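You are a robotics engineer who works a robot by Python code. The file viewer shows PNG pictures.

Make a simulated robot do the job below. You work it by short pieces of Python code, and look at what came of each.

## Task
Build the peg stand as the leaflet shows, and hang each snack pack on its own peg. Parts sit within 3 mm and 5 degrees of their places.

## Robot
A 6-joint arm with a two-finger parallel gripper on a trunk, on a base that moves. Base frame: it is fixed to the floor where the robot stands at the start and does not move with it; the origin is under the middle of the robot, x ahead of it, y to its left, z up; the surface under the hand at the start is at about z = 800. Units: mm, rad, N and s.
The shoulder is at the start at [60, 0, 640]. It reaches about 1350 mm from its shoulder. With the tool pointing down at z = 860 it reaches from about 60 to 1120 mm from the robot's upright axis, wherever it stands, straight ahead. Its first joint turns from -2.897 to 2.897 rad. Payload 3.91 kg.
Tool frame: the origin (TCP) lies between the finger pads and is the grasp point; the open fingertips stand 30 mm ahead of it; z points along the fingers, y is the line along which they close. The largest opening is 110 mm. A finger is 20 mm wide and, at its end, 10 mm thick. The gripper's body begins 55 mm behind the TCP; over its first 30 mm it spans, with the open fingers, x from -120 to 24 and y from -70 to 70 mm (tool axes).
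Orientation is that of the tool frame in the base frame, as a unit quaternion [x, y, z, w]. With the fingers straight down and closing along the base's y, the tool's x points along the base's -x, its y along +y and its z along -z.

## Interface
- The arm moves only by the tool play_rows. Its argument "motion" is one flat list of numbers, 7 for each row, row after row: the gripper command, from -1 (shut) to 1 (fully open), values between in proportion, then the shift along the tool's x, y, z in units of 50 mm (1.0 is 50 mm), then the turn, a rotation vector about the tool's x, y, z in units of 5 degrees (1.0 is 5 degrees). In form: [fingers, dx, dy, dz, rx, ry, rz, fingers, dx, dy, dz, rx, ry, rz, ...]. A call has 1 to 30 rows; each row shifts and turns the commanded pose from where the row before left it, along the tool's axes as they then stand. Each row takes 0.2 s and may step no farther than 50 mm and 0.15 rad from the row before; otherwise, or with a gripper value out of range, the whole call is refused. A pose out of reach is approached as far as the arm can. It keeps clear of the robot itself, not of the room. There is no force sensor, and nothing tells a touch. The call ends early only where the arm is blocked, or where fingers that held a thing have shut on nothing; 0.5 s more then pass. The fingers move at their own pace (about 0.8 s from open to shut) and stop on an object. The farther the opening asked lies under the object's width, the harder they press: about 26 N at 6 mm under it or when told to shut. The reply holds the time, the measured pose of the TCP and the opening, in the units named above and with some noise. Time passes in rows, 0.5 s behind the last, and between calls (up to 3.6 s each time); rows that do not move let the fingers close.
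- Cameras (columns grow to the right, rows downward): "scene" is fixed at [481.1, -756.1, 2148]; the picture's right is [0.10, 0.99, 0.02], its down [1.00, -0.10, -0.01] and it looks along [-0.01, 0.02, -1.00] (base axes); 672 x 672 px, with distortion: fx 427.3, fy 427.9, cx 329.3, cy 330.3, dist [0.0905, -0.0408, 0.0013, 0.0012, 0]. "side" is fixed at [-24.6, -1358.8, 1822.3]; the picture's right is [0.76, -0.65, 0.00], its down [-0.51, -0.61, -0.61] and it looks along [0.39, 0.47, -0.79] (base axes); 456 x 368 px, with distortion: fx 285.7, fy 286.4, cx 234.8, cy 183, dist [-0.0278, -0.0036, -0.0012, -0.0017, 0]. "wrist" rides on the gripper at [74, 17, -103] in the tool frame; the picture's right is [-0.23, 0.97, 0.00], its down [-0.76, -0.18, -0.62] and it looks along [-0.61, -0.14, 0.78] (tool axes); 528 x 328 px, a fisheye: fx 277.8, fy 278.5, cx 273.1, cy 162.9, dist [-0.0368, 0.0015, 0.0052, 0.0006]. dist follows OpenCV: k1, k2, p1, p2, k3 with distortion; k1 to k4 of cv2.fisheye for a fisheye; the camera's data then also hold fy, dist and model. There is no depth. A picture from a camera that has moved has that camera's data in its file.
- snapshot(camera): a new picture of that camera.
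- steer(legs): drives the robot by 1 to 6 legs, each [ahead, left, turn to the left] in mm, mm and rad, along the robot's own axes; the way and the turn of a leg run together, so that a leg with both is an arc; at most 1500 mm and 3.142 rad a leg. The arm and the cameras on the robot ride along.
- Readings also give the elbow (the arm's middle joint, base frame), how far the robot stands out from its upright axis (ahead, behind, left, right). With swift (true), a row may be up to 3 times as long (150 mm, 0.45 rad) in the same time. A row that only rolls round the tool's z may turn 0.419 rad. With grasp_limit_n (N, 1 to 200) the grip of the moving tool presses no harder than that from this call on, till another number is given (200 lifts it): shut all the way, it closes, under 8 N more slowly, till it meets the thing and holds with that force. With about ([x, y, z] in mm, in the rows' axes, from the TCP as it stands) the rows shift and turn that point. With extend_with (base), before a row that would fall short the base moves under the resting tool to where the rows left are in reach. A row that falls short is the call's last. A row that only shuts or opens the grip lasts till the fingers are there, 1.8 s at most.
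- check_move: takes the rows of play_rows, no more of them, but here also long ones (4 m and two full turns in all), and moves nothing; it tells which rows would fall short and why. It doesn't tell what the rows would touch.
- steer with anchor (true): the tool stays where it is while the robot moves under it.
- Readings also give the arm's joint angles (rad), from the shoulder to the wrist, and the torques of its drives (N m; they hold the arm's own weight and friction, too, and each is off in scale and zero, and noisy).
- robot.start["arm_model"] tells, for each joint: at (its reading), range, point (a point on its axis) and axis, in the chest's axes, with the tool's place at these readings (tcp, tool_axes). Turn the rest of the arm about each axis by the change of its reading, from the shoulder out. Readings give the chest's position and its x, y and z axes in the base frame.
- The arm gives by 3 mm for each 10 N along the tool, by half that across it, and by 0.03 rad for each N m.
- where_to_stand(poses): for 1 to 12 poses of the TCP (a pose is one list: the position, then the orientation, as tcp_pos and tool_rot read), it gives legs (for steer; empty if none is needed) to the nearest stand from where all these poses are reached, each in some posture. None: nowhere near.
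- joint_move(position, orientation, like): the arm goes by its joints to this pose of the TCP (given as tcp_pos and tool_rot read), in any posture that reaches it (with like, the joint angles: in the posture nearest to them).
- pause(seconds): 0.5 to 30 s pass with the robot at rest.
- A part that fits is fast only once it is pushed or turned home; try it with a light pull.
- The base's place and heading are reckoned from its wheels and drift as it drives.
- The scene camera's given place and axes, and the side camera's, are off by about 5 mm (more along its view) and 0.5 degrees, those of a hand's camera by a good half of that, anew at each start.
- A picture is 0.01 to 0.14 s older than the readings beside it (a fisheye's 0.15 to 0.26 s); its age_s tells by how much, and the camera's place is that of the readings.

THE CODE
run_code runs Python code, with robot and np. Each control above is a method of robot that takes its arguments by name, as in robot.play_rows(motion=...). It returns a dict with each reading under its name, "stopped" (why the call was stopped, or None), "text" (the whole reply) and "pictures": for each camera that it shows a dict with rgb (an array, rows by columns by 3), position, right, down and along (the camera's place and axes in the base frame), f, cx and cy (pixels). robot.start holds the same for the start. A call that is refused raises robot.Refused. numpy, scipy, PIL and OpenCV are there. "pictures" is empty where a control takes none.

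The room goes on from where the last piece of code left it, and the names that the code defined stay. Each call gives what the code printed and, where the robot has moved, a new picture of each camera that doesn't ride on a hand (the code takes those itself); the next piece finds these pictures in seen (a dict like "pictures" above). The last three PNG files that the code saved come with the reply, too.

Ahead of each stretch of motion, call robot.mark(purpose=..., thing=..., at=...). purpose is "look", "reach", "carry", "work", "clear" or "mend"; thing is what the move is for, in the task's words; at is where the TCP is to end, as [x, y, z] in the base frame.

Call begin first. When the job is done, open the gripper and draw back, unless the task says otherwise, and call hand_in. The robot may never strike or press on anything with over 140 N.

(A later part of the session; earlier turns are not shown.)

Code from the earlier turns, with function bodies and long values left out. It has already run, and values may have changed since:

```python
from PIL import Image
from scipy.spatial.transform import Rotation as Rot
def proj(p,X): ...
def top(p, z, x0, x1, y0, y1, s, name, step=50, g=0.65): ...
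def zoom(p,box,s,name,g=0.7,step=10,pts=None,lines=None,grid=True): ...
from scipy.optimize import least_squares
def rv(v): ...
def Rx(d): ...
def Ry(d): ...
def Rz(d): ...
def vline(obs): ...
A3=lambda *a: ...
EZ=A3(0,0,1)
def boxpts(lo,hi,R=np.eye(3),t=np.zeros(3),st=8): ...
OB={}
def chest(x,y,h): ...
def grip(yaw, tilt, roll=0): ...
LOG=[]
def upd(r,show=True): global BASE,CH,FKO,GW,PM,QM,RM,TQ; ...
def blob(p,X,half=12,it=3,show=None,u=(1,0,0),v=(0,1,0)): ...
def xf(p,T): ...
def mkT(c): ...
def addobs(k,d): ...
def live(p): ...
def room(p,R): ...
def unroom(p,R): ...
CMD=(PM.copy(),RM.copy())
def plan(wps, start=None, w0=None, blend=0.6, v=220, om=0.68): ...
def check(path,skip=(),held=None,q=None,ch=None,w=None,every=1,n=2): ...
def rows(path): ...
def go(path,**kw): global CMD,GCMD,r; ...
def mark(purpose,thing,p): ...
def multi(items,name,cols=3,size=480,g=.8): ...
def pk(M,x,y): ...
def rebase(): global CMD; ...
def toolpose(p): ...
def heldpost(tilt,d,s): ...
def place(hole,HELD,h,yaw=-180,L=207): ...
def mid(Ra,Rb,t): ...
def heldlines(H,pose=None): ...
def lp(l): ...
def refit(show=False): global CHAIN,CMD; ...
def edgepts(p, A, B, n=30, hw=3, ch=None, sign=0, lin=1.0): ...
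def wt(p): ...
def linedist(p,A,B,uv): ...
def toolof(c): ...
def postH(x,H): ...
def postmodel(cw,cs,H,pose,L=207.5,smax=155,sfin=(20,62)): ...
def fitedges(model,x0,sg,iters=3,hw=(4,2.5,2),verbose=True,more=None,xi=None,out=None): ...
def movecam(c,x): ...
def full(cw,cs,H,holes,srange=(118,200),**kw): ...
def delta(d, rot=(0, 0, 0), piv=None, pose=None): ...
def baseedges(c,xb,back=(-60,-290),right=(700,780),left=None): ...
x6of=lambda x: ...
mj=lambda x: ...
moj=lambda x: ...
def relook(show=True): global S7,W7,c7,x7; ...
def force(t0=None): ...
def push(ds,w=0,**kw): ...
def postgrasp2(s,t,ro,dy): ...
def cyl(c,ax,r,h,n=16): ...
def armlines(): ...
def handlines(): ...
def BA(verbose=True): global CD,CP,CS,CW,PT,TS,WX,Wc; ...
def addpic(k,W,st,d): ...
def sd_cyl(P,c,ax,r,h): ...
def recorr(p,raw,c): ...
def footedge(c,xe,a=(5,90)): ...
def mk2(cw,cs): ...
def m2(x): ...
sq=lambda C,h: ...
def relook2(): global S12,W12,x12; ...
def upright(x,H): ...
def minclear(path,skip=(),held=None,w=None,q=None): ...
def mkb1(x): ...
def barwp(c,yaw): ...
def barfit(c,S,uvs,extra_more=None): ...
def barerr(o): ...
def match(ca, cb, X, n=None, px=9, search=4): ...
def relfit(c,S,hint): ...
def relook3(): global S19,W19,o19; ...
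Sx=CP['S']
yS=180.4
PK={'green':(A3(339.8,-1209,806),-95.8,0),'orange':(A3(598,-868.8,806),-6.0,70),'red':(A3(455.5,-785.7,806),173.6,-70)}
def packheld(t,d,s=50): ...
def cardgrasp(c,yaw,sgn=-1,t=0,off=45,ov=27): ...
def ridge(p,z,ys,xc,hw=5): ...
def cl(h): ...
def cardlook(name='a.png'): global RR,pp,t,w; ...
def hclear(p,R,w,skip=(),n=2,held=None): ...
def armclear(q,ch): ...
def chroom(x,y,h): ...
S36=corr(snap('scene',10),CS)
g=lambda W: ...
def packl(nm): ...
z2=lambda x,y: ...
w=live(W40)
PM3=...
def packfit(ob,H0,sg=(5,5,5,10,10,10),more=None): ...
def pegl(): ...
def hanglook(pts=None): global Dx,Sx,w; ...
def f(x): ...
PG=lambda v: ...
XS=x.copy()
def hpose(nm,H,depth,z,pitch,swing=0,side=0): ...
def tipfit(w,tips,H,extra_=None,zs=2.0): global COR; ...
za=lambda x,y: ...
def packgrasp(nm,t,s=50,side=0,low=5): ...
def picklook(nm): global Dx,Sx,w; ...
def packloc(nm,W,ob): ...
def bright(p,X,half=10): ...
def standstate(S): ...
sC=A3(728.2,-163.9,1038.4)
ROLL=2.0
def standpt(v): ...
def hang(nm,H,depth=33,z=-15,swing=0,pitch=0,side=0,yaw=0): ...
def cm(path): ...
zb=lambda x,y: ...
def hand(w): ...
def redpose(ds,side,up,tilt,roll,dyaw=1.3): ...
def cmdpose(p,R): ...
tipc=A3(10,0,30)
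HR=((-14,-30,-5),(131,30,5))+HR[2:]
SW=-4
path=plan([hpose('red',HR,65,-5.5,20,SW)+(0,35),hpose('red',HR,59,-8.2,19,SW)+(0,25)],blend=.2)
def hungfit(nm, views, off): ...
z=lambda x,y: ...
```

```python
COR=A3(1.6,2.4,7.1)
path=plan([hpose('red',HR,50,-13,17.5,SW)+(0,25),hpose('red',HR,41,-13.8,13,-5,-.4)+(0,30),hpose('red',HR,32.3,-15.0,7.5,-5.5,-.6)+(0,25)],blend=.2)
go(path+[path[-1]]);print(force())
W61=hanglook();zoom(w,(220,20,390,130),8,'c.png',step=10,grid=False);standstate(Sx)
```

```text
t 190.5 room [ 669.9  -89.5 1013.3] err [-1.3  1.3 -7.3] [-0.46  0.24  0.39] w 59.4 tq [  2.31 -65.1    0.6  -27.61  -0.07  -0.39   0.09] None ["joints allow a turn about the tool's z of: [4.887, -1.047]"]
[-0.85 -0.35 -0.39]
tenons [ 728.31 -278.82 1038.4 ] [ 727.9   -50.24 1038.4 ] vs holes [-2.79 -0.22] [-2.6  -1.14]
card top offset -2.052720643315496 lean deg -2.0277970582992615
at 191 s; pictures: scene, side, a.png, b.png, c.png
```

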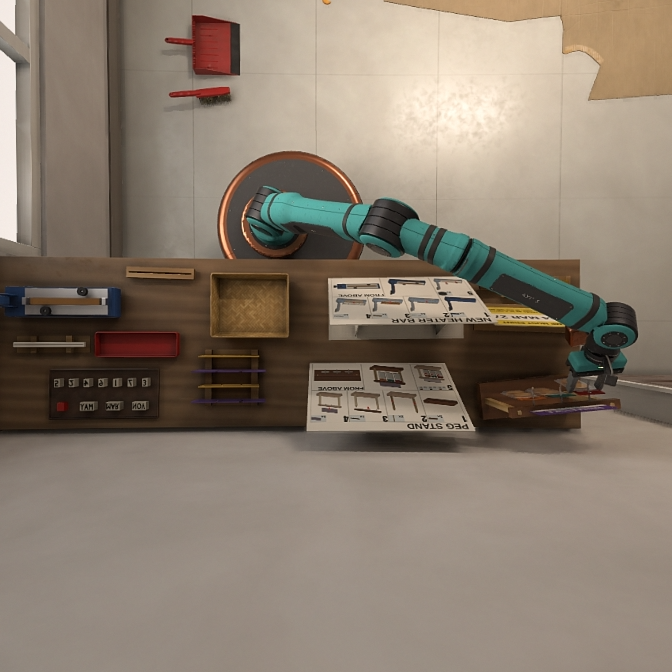

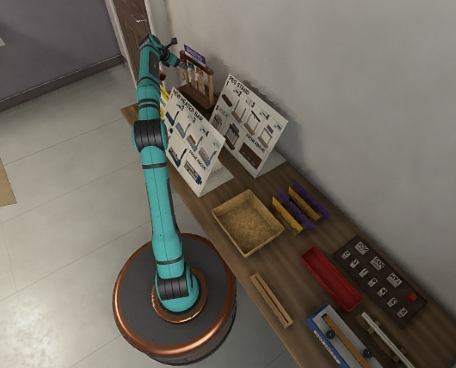

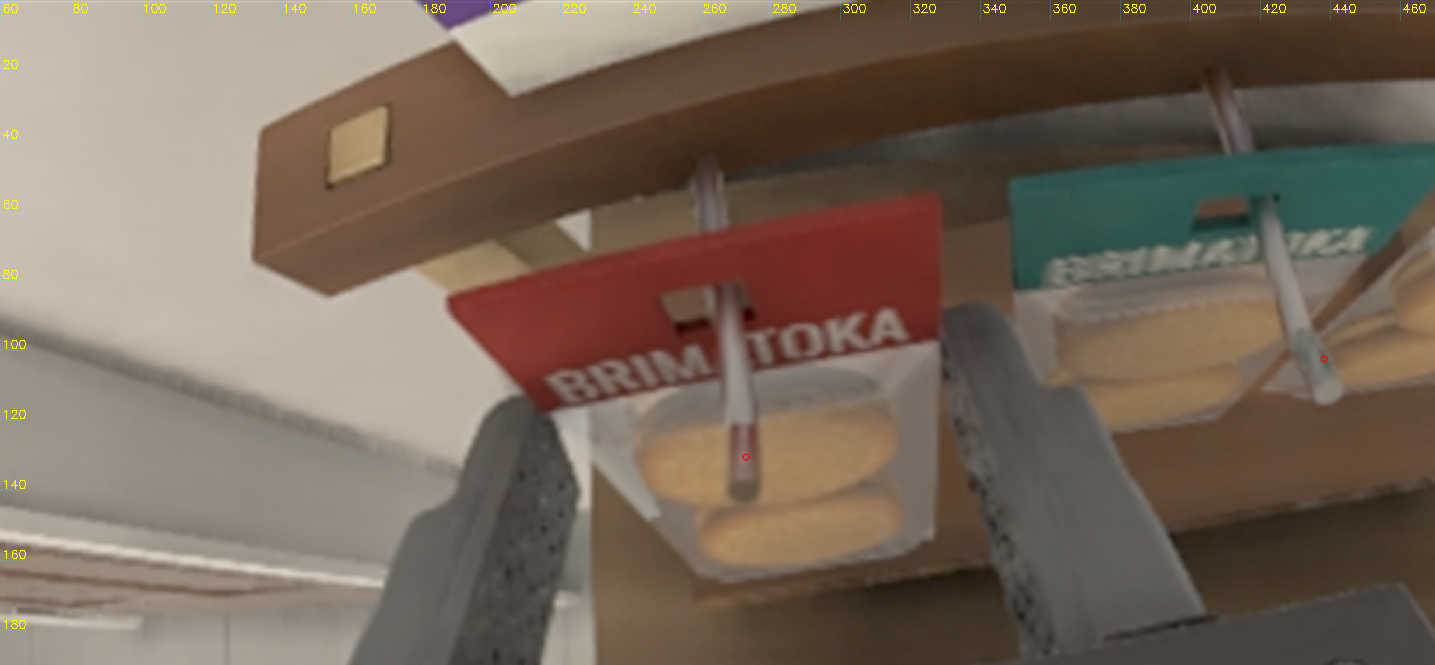

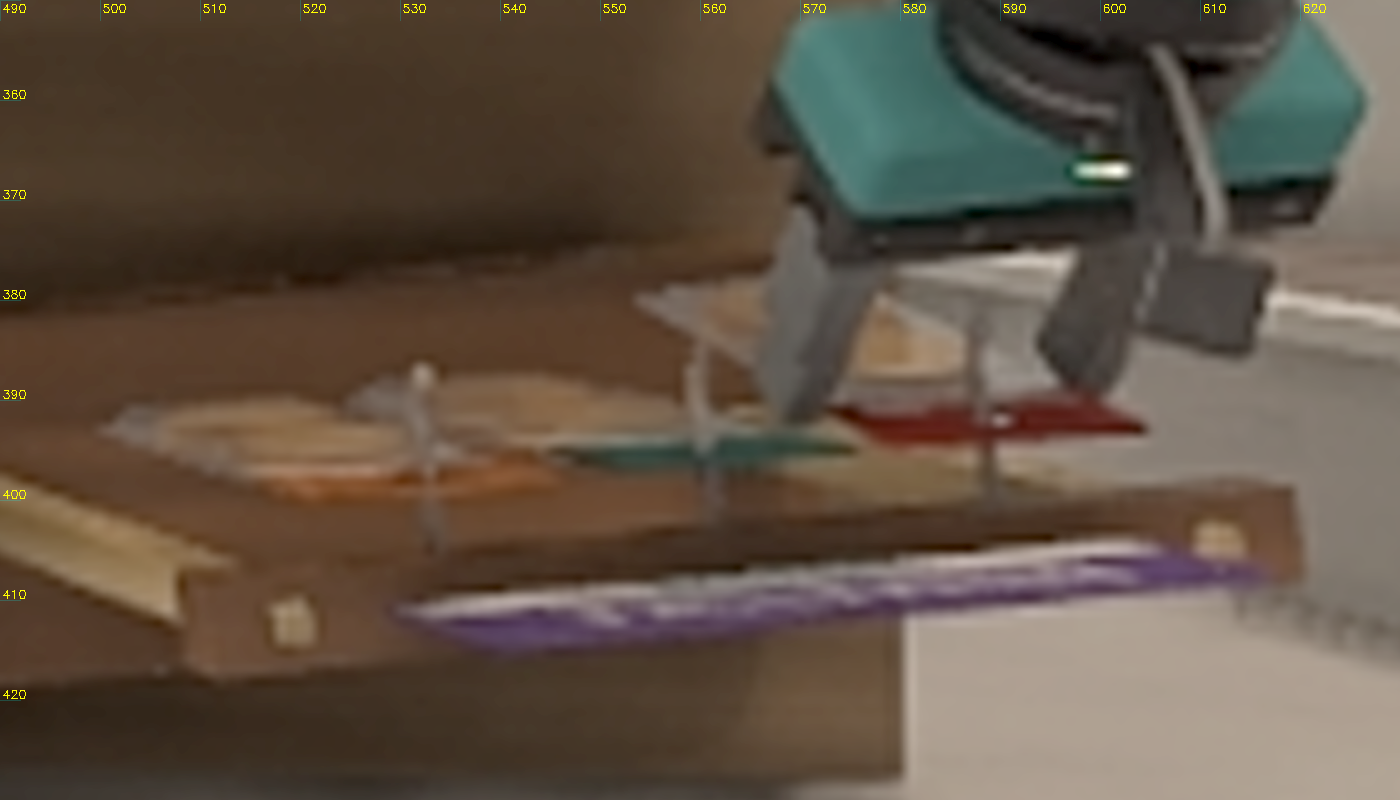

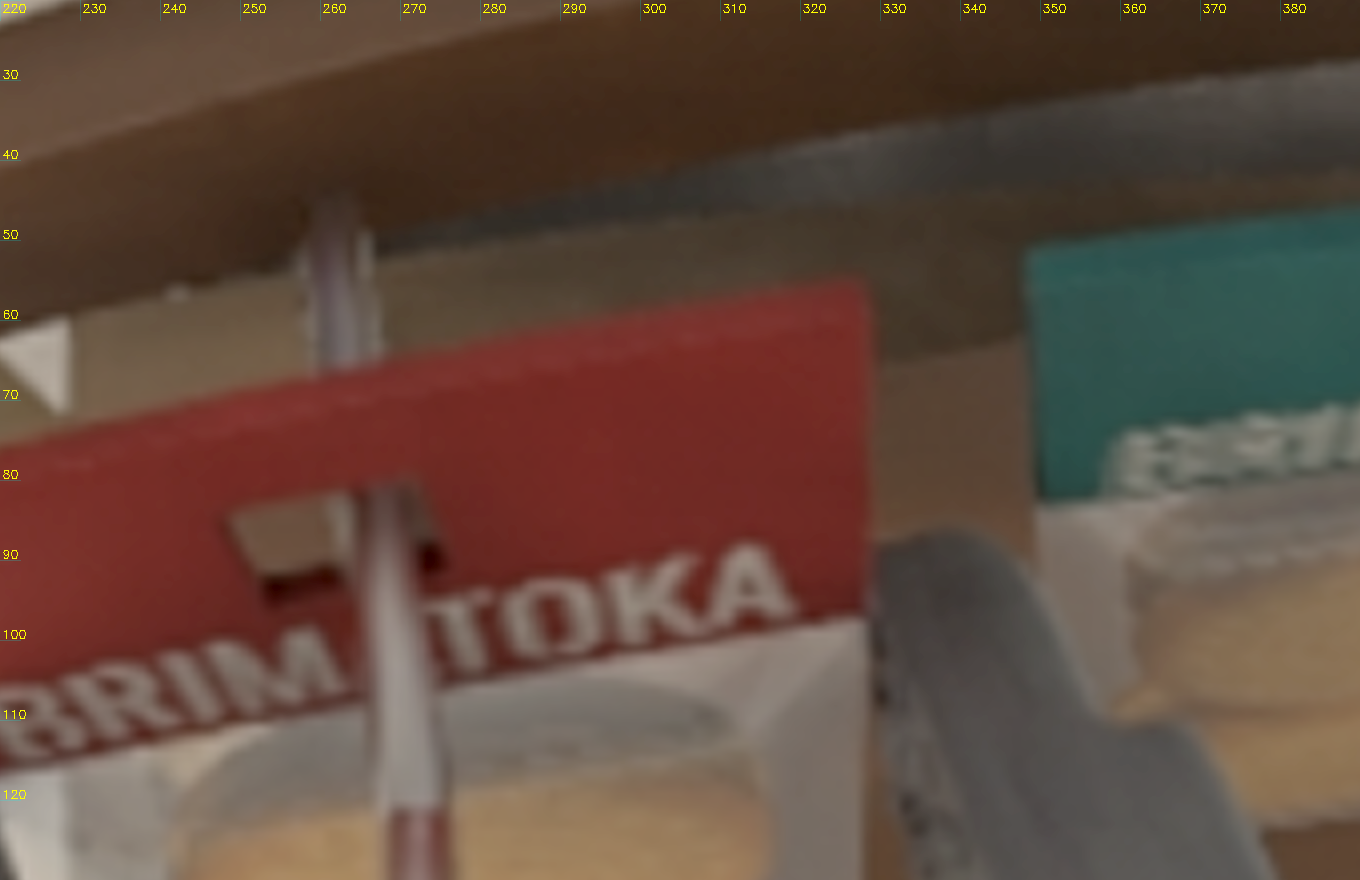

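```python
c2=tipfit(w,{-70:za(744,492),0:za(1327,391)},HR,[((12,-70,XS[7]),za(706,161),1),((12,0,XS[7]),za(1214,70),1),((0,-115,0),za(358,145),.6)])
```

```text
off [-3.84  0.63  0.48] sd [0.12 0.11 0.28] res [ 0.9 -0.7  0.1  0.3 -0.8  0.1  0.2 -1.5 -0.4 -0.5  0.6 -0.6  0.6] 
hole in stand (depth,side,z) [ 32.01 -72.5  -15.11] COR [1.32 0.49 7.2 ] pack rot [-4.9  -7.83  0.52]
at 191 s; pictures: none, as the robot has not moved
```

```python
p1,R1=delta((0,-1.3,-.7))
pE,RE=A3(580,-140,1135),grip(180,-55)
path=[(p1,R1,0),(p1,R1,63.5)]+plan([(p1+A3(-16,1.5,17),R1,63.5,45),(p1+A3(-45,0,62),R1,64,150),(pE,RE,110,170)],start=(p1,R1),w0=63.5,blend=.4)
q=check(path,skip=('greenS',),every=2);t_=cm(path)
assert 'would fall short' not in t_
mark('clear','red snack pack',pE)
go(path+[path[-1]])
W62=hanglook([]);standstate(Sx)
```

```text
0 [ 671.  -92. 1020.] [-2.57  0.61  0.    0.92 -0.67  1.15 -1.97] dq0.00   [(-1.4, 'f1', 'bar'), (17.5, 'copper', 'yellow')]
2 [ 670.  -92. 1022.] [-2.57  0.61  0.    0.92 -0.67  1.16 -1.97] dq0.00   [(17.5, 'copper', 'yellow'), (19.4, 'f2', 'bar')]
4 [ 659.  -91. 1034.] [-2.58  0.6   0.    0.91 -0.67  1.18 -1.97] dq0.01   [(18.4, 'copper', 'yellow'), (27.1, 'g1', 'bar')]
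6 [ 633.  -93. 1070.] [-2.61  0.58  0.    0.88 -0.67  1.23 -1.98] dq0.03   [(37.4, 'f1', 'bar'), (42.3, 'lens', 'yellow')]
8 [ 598. -121. 1114.] [-2.65  0.5   0.    0.96 -0.8   1.26 -1.95] dq0.08   [(63.0, 'upper', 'tedge'), (79.0, 'lens', 'yellow')]
10 [ 580. -140. 1135.] [-2.67  0.45  0.    1.02 -0.88  1.27 -1.93] dq0.02   [(69.9, 'upper', 'tedge'), (96.3, 'lens', 'yellow')]
every row is in reach
t 193.8 room [ 577.6 -138.7 1129.3] err [-2.4  1.3 -5.7] [-0.49  0.33  0.19] w 109.9 tq [  2.02 -56.18   0.67 -26.48  -0.33  -0.3    0.21] None ["joints allow a turn about the tool's z of: [4.887, -1.047]"]
tenons [ 728.02 -278.77 1038.4 ] [ 725.14  -49.67 1038.4 ] vs holes [-3.08 -0.17] [-5.36 -0.57]
card top offset -2.6111473167931507 lean deg -2.579443464468222
at 195 s; pictures: scene, side, a.png, b.png, c.png
```

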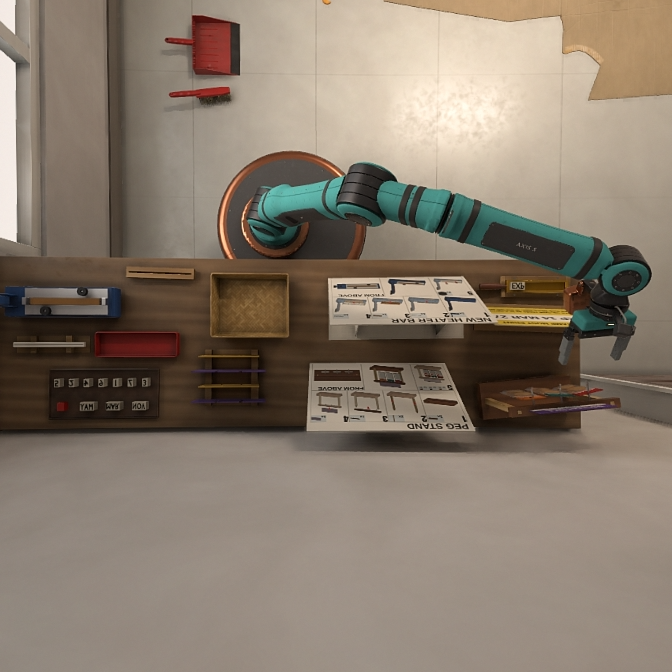

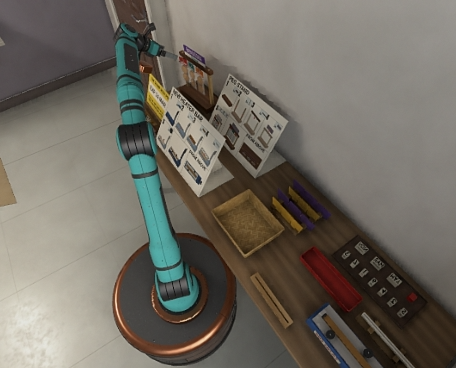

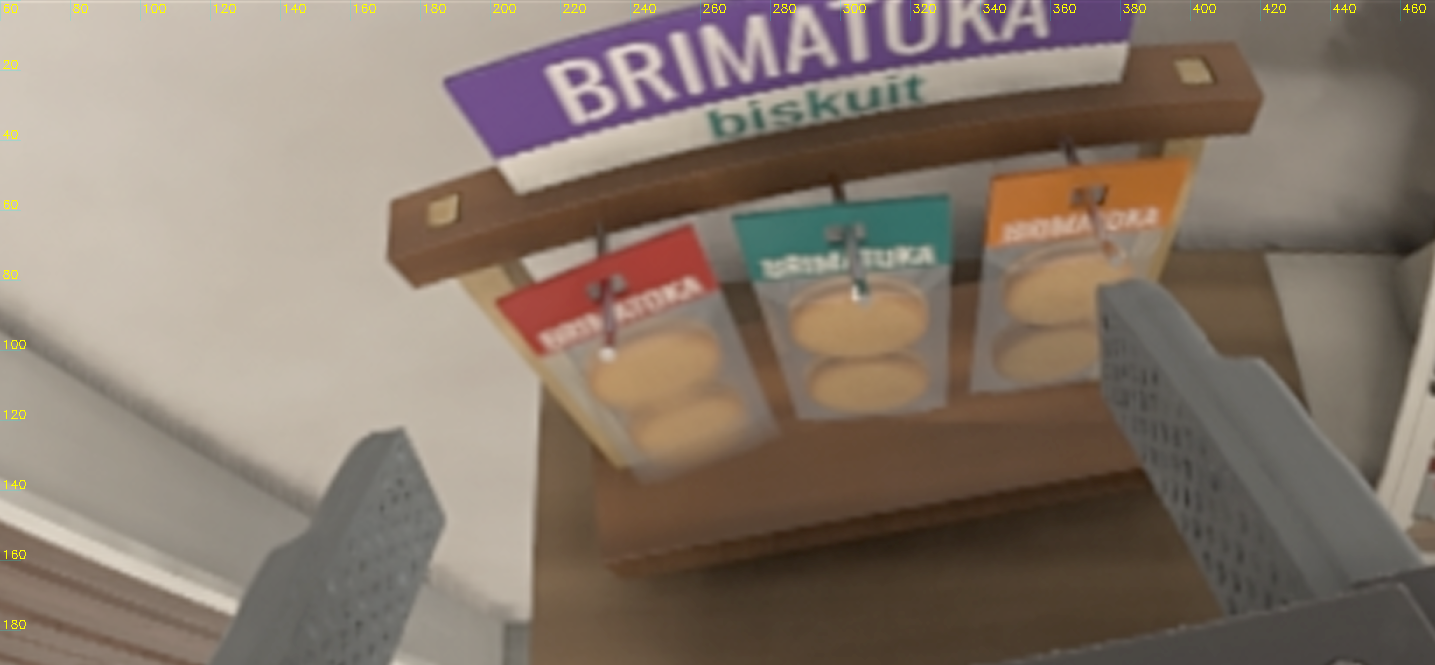

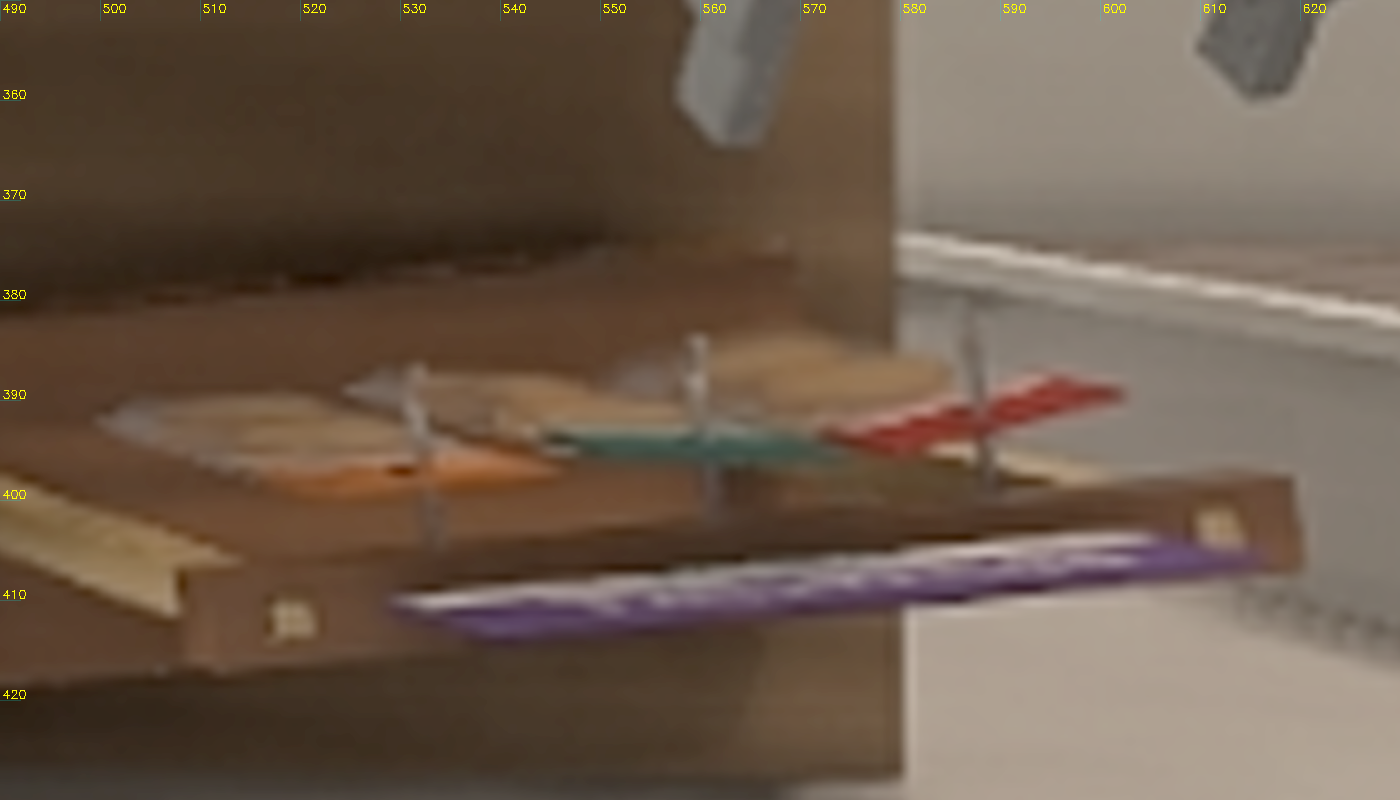

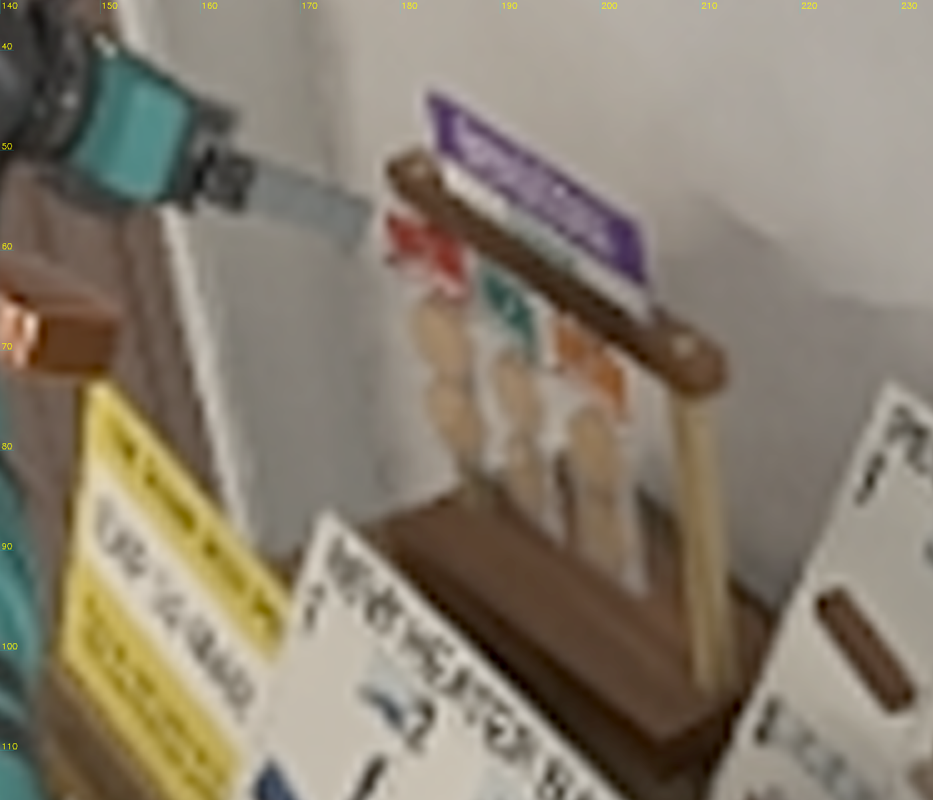

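```python
W63=hanglook([]);S63,D63=Sx,Dx;standstate(Sx)
zoom(w,(160,0,430,150),5,'a.png',step=20,grid=False)
top(Sx,1034,650,760,-320,-10,4.5,'b.png',step=10)
for l in LOG:
    if l['time_s']<94: print(l['time_s'],l['tcp_pos'],l['gripper_width'],l['joint torques'][1],l['joint torques'][3])
```

```text
tenons [ 728.   -278.84 1038.4 ] [ 724.83  -49.58 1038.4 ] vs holes [-3.1  -0.24] [-5.67 -0.48]
card top offset -2.551062466811084 lean deg -2.520088148663927
13.8 [579.6, -294.5, 1101.3] 110.0 -36.45 -26.13
18.9 [605.9, -506.9, 893.6] 34.5 -47.92 -26.97
20.6 [593.5, -518.4, 832.7] 34.5 -51.34 -26.52
21.2 [594.6, -518.6, 833.6] 14.9 -50.68 -26.91
26.1 [732.5, -60.8, 1041.9] 14.9 -12.91 -26.97
27.5 [722.4, -33.5, 1020.0] 14.9 -8.94 -26.94
28.7 [724.2, -35.2, 1013.4] 14.9 -8.76 -27.41
29.9 [724.6, -34.2, 998.7] 14.9 -9.44 -26.03
30.8 [723.8, -34.0, 994.9] 14.9 -4.09 -20.37
31.3 [724.3, -34.5, 995.6] 14.9 1.73 -13.42
32.5 [724.3, -35.3, 997.8] 14.9 -10.18 -26.98
33.3 [723.5, -35.6, 1002.3] 14.9 -9.85 -26.95
35.4 [724.4, -35.6, 987.4] 14.8 1.1 -13.34
36.4 [725.0, -35.4, 989.4] 14.7 -10.0 -27.44
37.0 [725.5, -34.9, 991.9] 14.7 -9.81 -27.39
38.1 [726.4, -35.8, 989.3] 14.7 -8.59 -26.28
38.6 [724.8, -34.6, 987.5] 39.7 -9.29 -27.16
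45.1 [716.1, -317.5, 895.8] 27.5 -37.17 -26.38
46.8 [688.7, -341.8, 835.7] 27.5 -40.06 -26.28
47.4 [688.3, -342.7, 836.0] 15.1 -40.99 -26.05
53.9 [731.7, -264.1, 968.5] 15.1 -34.65 -26.73
55.1 [732.7, -264.0, 959.9] 15.0 -34.98 -26.15
55.7 [732.6, -263.8, 955.7] 15.0 -34.99 -25.49
56.9 [731.3, -264.6, 942.2] 15.0 -23.28 -15.4
57.9 [732.3, -263.5, 943.9] 15.0 -36.18 -26.6
58.7 [731.8, -264.4, 942.9] 15.0 -26.75 -18.33
62.5 [684.5, -193.1, 1031.7] 50.3 -34.11 -26.78
69.0 [621.1, -139.0, 889.4] 47.2 -30.31 -24.96
70.7 [599.5, -141.5, 835.1] 47.2 -31.36 -24.22
71.2 [599.1, -140.2, 835.6] 23.3 -31.32 -24.78
77.6 [711.4, -169.2, 1085.9] 23.3 -20.82 -28.22
79.0 [756.0, -165.6, 1074.4] 23.3 -23.08 -27.95
80.1 [756.5, -165.7, 1067.1] 23.3 -23.15 -27.92
81.5 [754.3, -165.2, 1052.0] 23.3 -15.32 -19.76
82.9 [754.5, -165.7, 1054.7] 23.3 -23.04 -28.38
83.8 [756.7, -165.6, 1051.0] 23.3 -22.01 -26.38
86.7 [653.2, -286.7, 1140.7] 29.4 -38.4 -26.23
93.5 [319.7, -1196.0, 1141.4] 29.4 -37.19 -26.03
at 195 s; pictures: c.png, a.png, b.png
```

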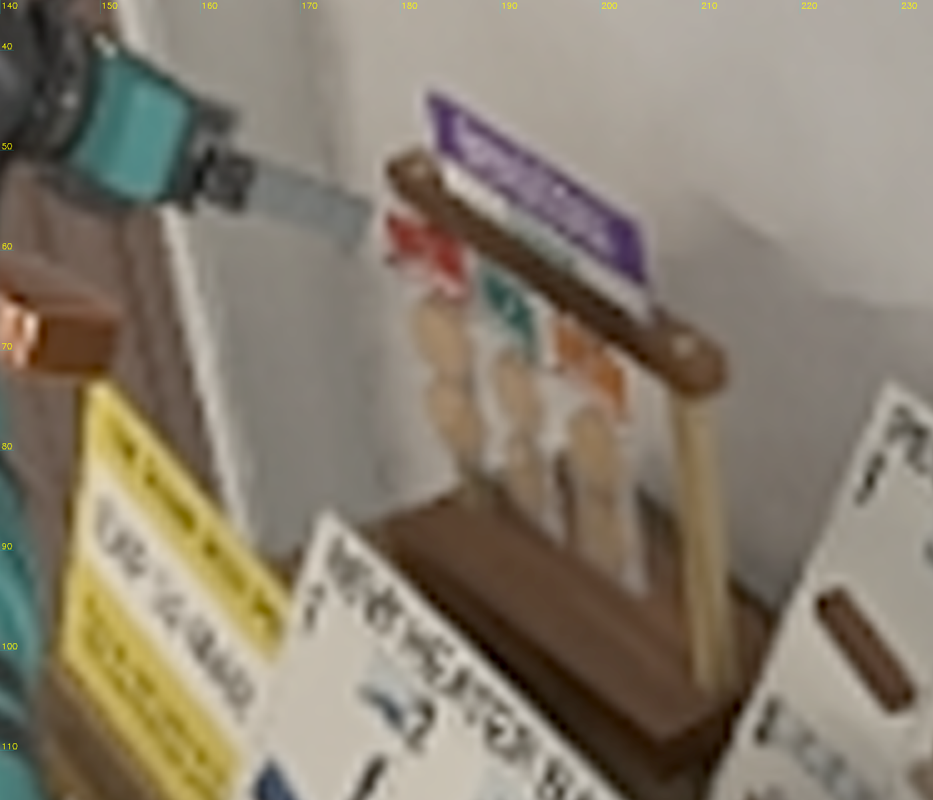

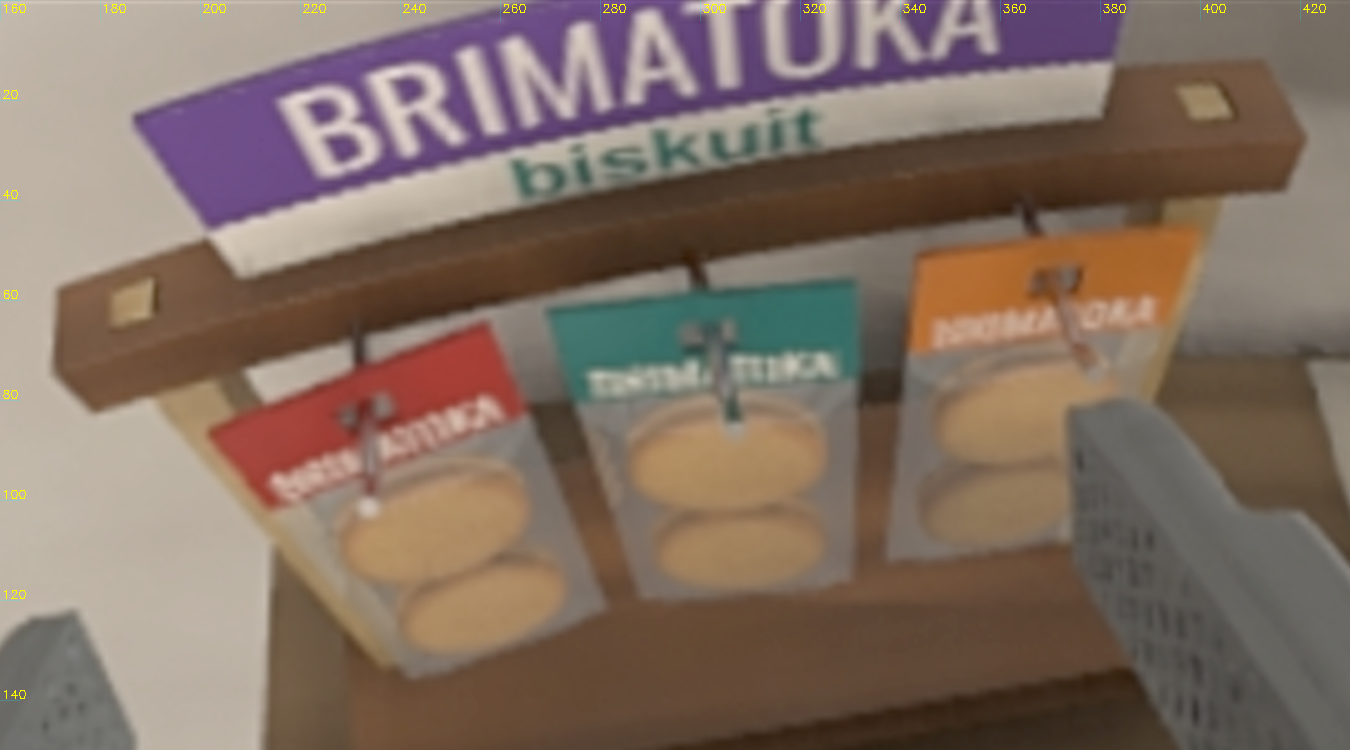

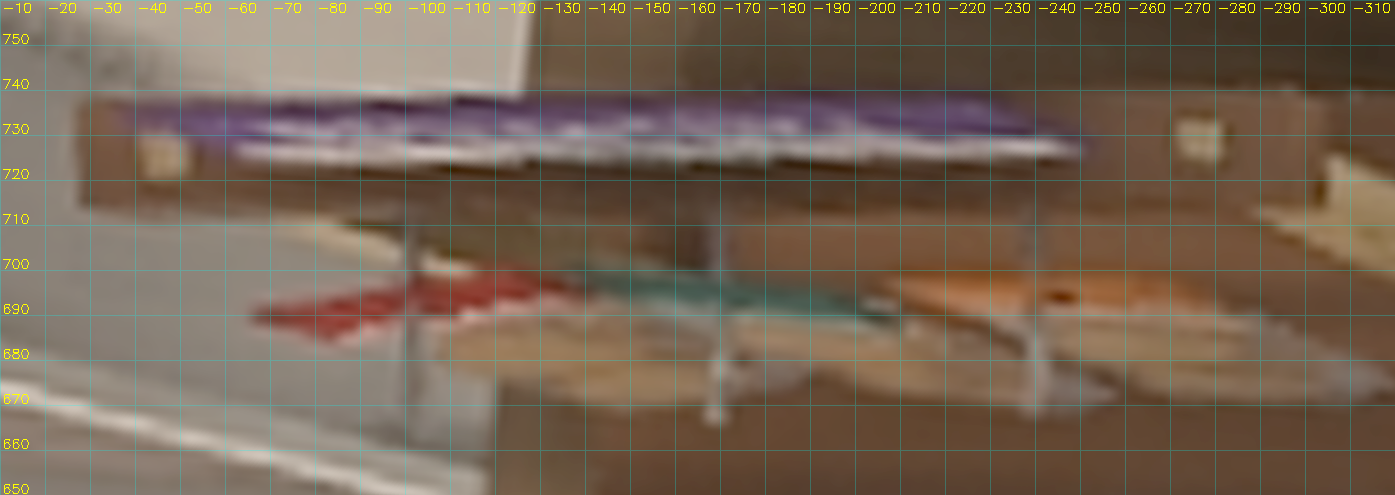

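```python
z=lambda x,y:(160+x/5,y/5)
def setstand(tR,tL,roll):
    global sC,yS,ROLL
    sC=(tR+tL)/2;d=tL-tR;yS=180-np.degrees(np.arctan2(d[0],d[1]));ROLL=roll
setstand(A3(728.0,-278.8,1038.4),A3(725.0,-49.2,1038.4),2.5);print(sC,yS)
def standfit(w,obs,roll0=None):
    global ROLL
    r0=ROLL
    def f(x):
        global ROLL
        ROLL=r0+x[3];return np.concatenate([(proj(w,standpt(v)+x[:3])-uv)/.4 for v,uv in obs]+[x/np.array([5,5,2,1.5])])
    s=least_squares(f,np.zeros(4));f(s.x);print('off',s.x[:3],'roll',ROLL,'res',(s.fun*.4).round(1));return s.x[:3]
off=standfit(w,[((0,-115,0),z(134,301)),((0,115,0),z(1205,101)),((57.6,-70,-8.9),z(369,507)),((57.6,0,-8.9),z(736,428)),((57.6,70,-8.9),z(1101,366))])
hungfit('red',[(w,{'TL':z(208,433),'TR':z(489,322),'ML':z(271,512),'MR':z(527,412),'FR':z(607,608)})],off)
hungfit('green',[(w,{'TL':z(546,312),'TR':z(857,282),'ML':z(578,404),'MR':z(857,378),'FR':z(851,579),'FL':z(642,596)})],off)
hungfit('orange',[(w,{'TL':z(917,256),'TR':z(1202,229),'ML':z(908,354),'MR':z(1166,327),'FL':z(886,559)})],off)
pp,RR=toolof(w);p0,R0=room(*CMD)
CT=(p0+R0@tipc)-(pp+RR@tipc-off);GR=Rot.from_matrix(R0@RR.T).as_rotvec();print(CT,np.degrees(GR))
def tippose(X,pitch,yaw=180.2,cor=True):
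    R=grip(yaw,-(90-pitch))
    if cor:R=rv(GR*.7)@R
    return np.array(X,float)+(CT if cor else 0)-R@tipc,R
for X,pi in(((737.5,-164,1063),45),((692,-128,1027),48),((692,-128,1027),44)):print(hclear(*tippose(X,pi,cor=False),110,skip=('greenS','orangeS'),n=4))
```

```text
[ 726.5 -164.  1038.4] 180.74859563450642
off [-3.76  0.15 -0.73] roll 1.6363451955060844 res [ 0.   0.3  0.7 -0.1 -0.2 -0.6  0.2 -0.3 -0.7  0.6 -0.3  0.  -0.1 -0.2]
red depth,side,z / swing,pitch,yaw [-0.6 -0.6 -0.1  0.5  0.3  9. ] sd [0.4 0.3 0.4 0.4 0.4 0.8] res [-0.5  0.4  0.5 -0.2 -0.6 -0.2  0.3 -0.3  0.2  0.2]
green depth,side,z / swing,pitch,yaw [-1.6 -1.  -0.2  0.1  1.2 -6.4] sd [0.4 0.3 0.4 0.3 0.3 0.6] res [-0.4  0.2  0.5 -0.  -0.6 -0.4  0.3 -0.5  0.4  0.3 -0.2  0.4]
orange depth,side,z / swing,pitch,yaw [-1.3  0.7 -0.1 -0.5  1.  -1.6] sd [0.4 0.4 0.4 0.4 0.4 0.7] res [-0.3  0.  -0.   0.4 -0.1 -0.5  0.5 -0.6 -0.1  0.7]
[1.49 0.32 5.3 ] [ 0.64 -0.36 -0.16]
[(-4.3, 'f1', 'cardS'), (10.8, 'f2', 'bar'), (42.6, 'f1', 'postR'), (43.2, 'f2', 'postL')]
[(18.8, 'f1', 'bar'), (31.4, 'f2', 'postL'), (32.3, 'copper', 'yellow'), (36.0, 'f2', 'cardS')]
[(18.8, 'f1', 'bar'), (26.4, 'copper', 'yellow'), (31.4, 'f2', 'postL'), (36.0, 'f2', 'cardS')]
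at 195 s; pictures: none, as the robot has not moved
```

```python
mark('mend','peg stand',tippose((736.5,-164,1062),45,cor=False)[0])
path=plan([tippose((716,-164,1063),45)+(108,150),tippose((736.5,-164,1062),45)+(108,14)],blend=.4)
print(len(path));t_=cm(path);assert 'would fall short' not in t_
TQ0=TQ.copy()
go(path+[path[-1]])
W64=hanglook([]);S64=Sx
sC_=sC.copy();sC=A3(735,-164,1038.4);standstate(Sx);sC=sC_
Image.fromarray(np.vstack([zoom(S,(470,370,630,428),9,None,step=10,grid=False) for S in(S63,S64)])).save('b.png')
```

```text
14
every row is in reach
t 198.1 room [ 710.  -160.9 1075.9] err [ 0.4  3.  -5.5] [-0.35  0.32  0.06] w 109.9 tq [  2.22 -62.94   0.71 -26.78  -0.25  -0.51   0.23] None ["joints allow a turn about the tool's z of: [5.061, -0.873]"]
tenons [ 735.34 -279.47 1038.4 ] [ 735.76  -50.15 1038.4 ] vs holes [ 4.24 -0.87] [ 5.26 -1.05]
card top offset 6.7376704137766055 lean deg 6.655863421716595
at 198 s; pictures: scene, side, a.png, c.png, b.png
```

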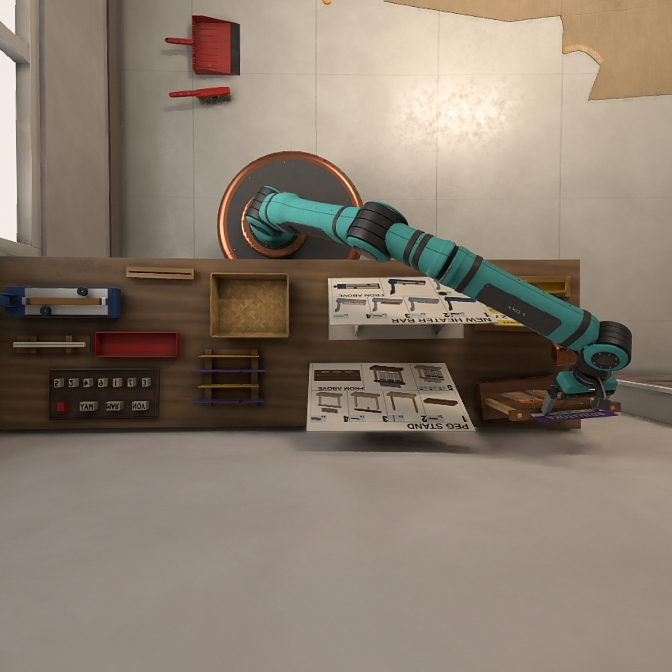

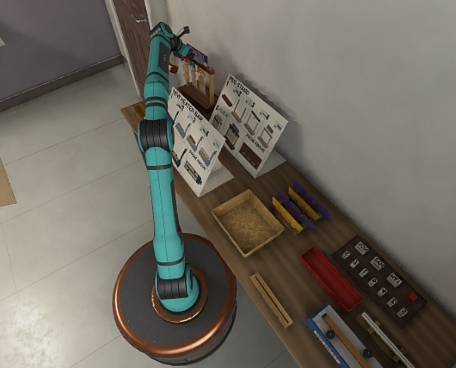

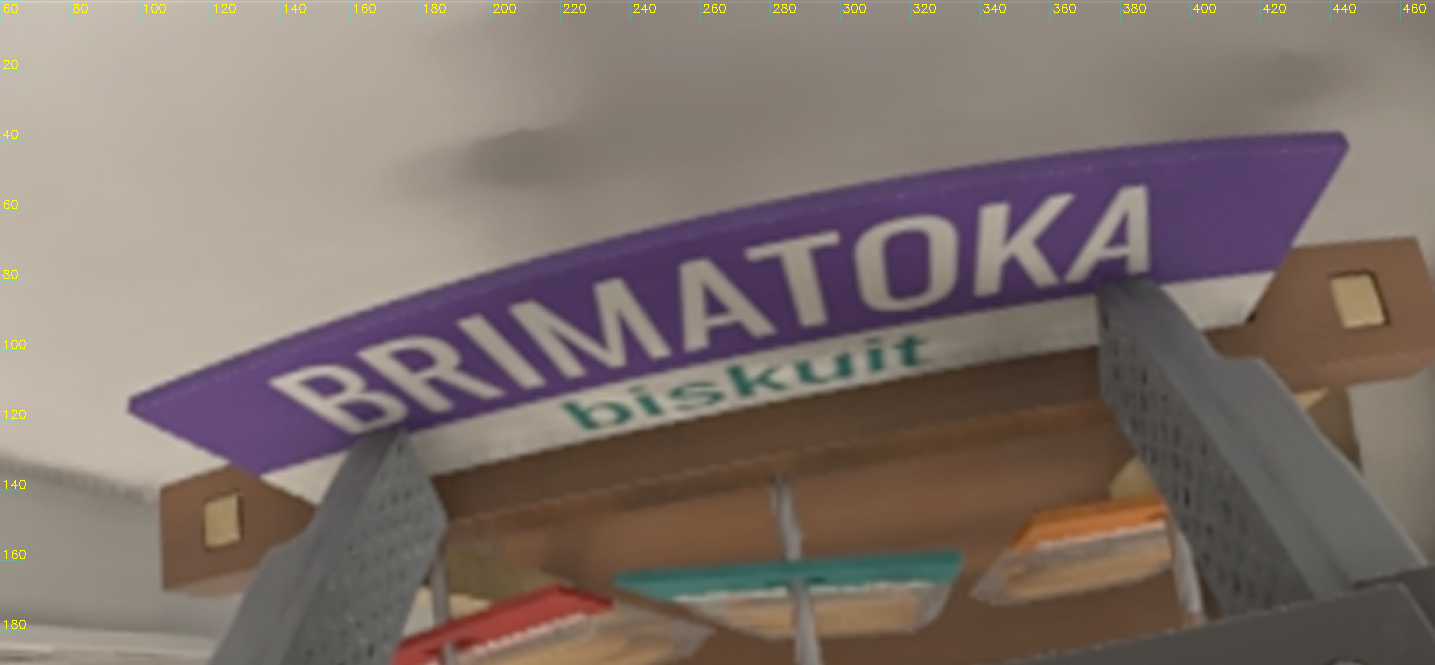

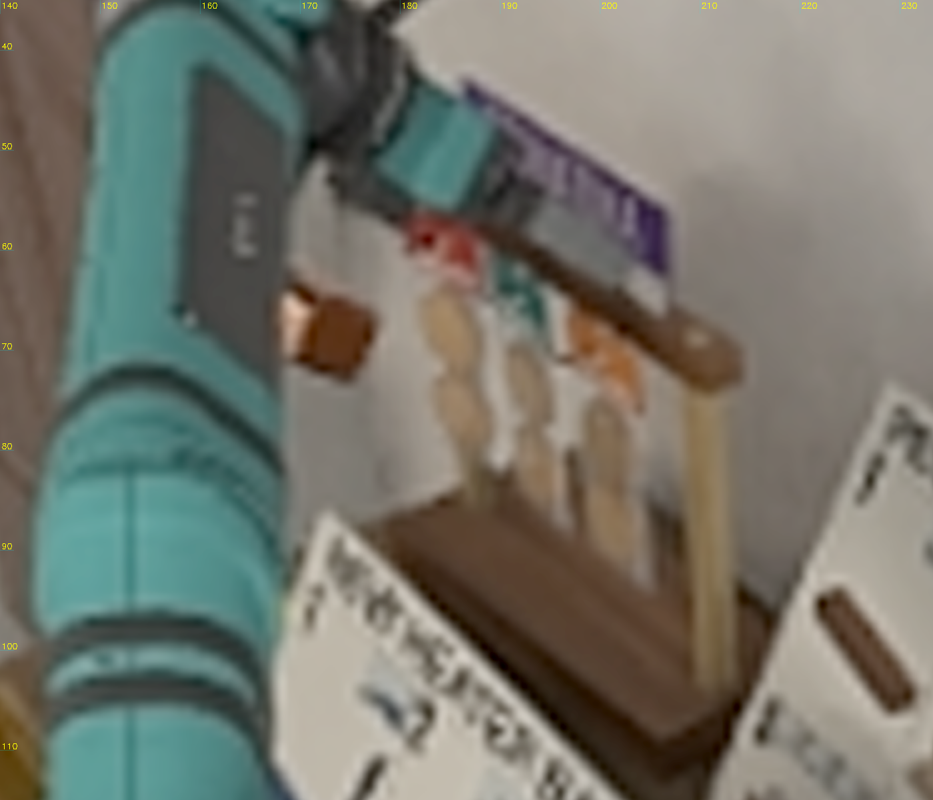

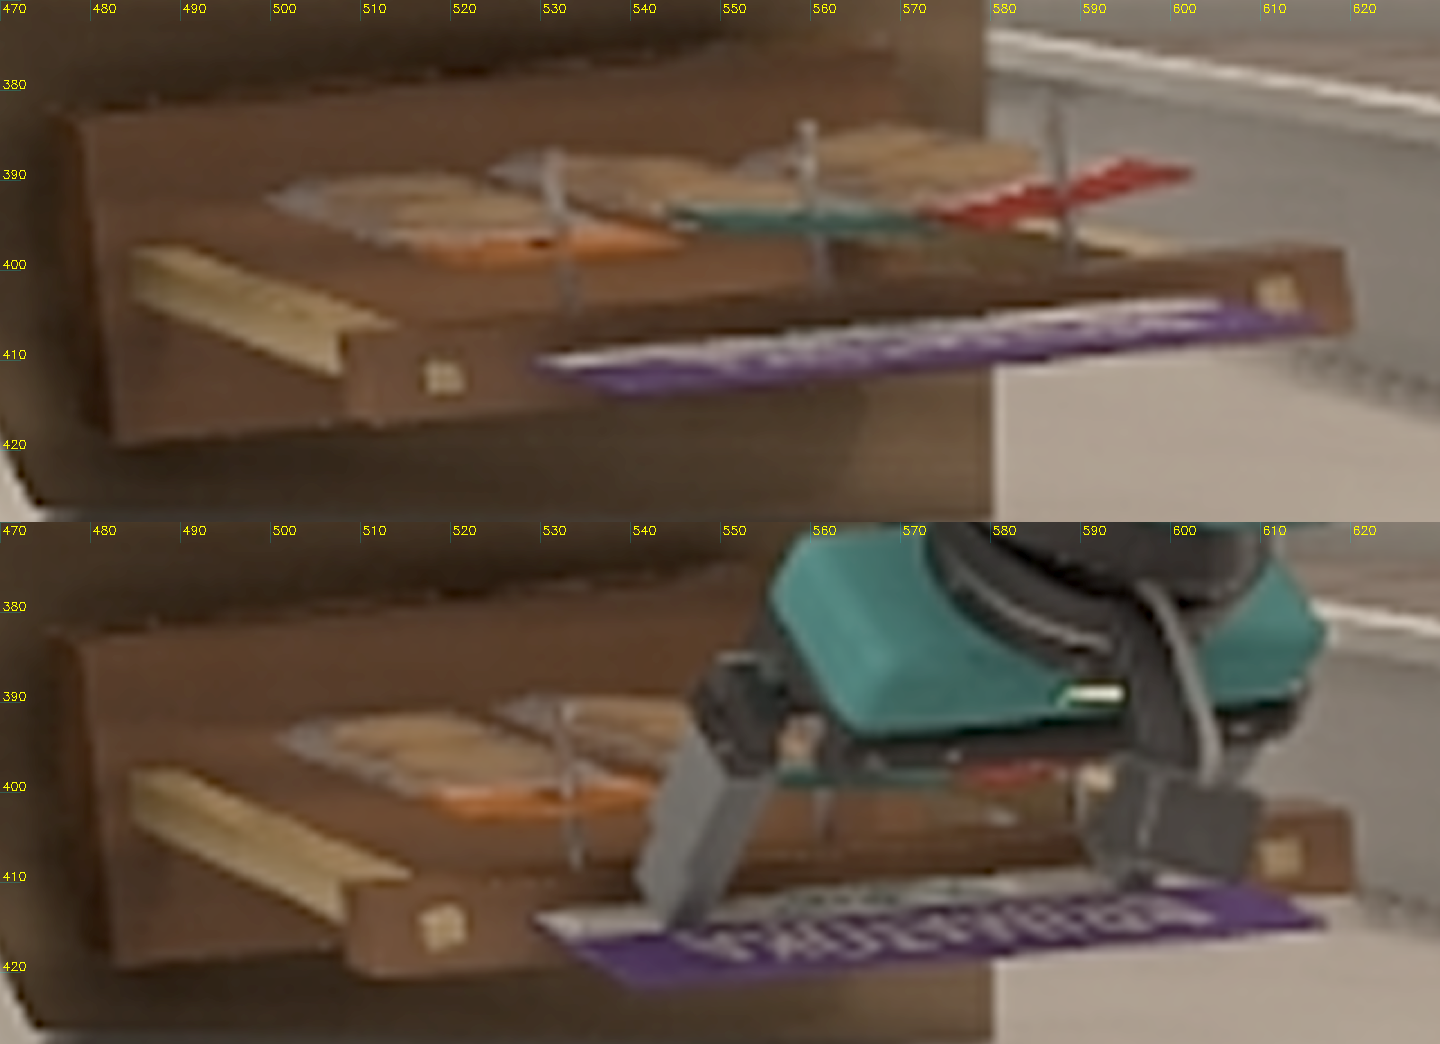

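```python
mark('mend','peg stand',tippose((720,-164,1062),45,cor=False)[0])
path=plan([tippose((727,-164,1062),45)+(108,7),tippose((720,-164,1062),45)+(108,14)],blend=.2)
go(path+[path[-1]])
W65=hanglook([]);S65=Sx
sC=A3(730,-164,1038.4);yS=180.2;standstate(Sx)
Image.fromarray(np.vstack([zoom(S,(470,370,630,428),9,None,step=10,grid=False) for S in(S36,S65)])).save('b.png')
```

```text
t 200.8 room [ 693.  -162.6 1075.4] err [-0.2  1.3 -6. ] [-0.35  0.06  0.05] w 109.9 tq [  2.06 -61.28   0.75 -26.72  -0.17  -0.45   0.17] None ["joints allow a turn about the tool's z of: [5.061, -0.873]"]
tenons [ 728.39 -279.27 1038.4 ] [ 727.98  -50.2  1038.4 ] vs holes [-2.71 -0.67] [-2.52 -1.1 ]
card top offset 2.306016917371558 lean deg 2.278017876744113
at 201 s; pictures: scene, side, a.png, c.png, b.png
```

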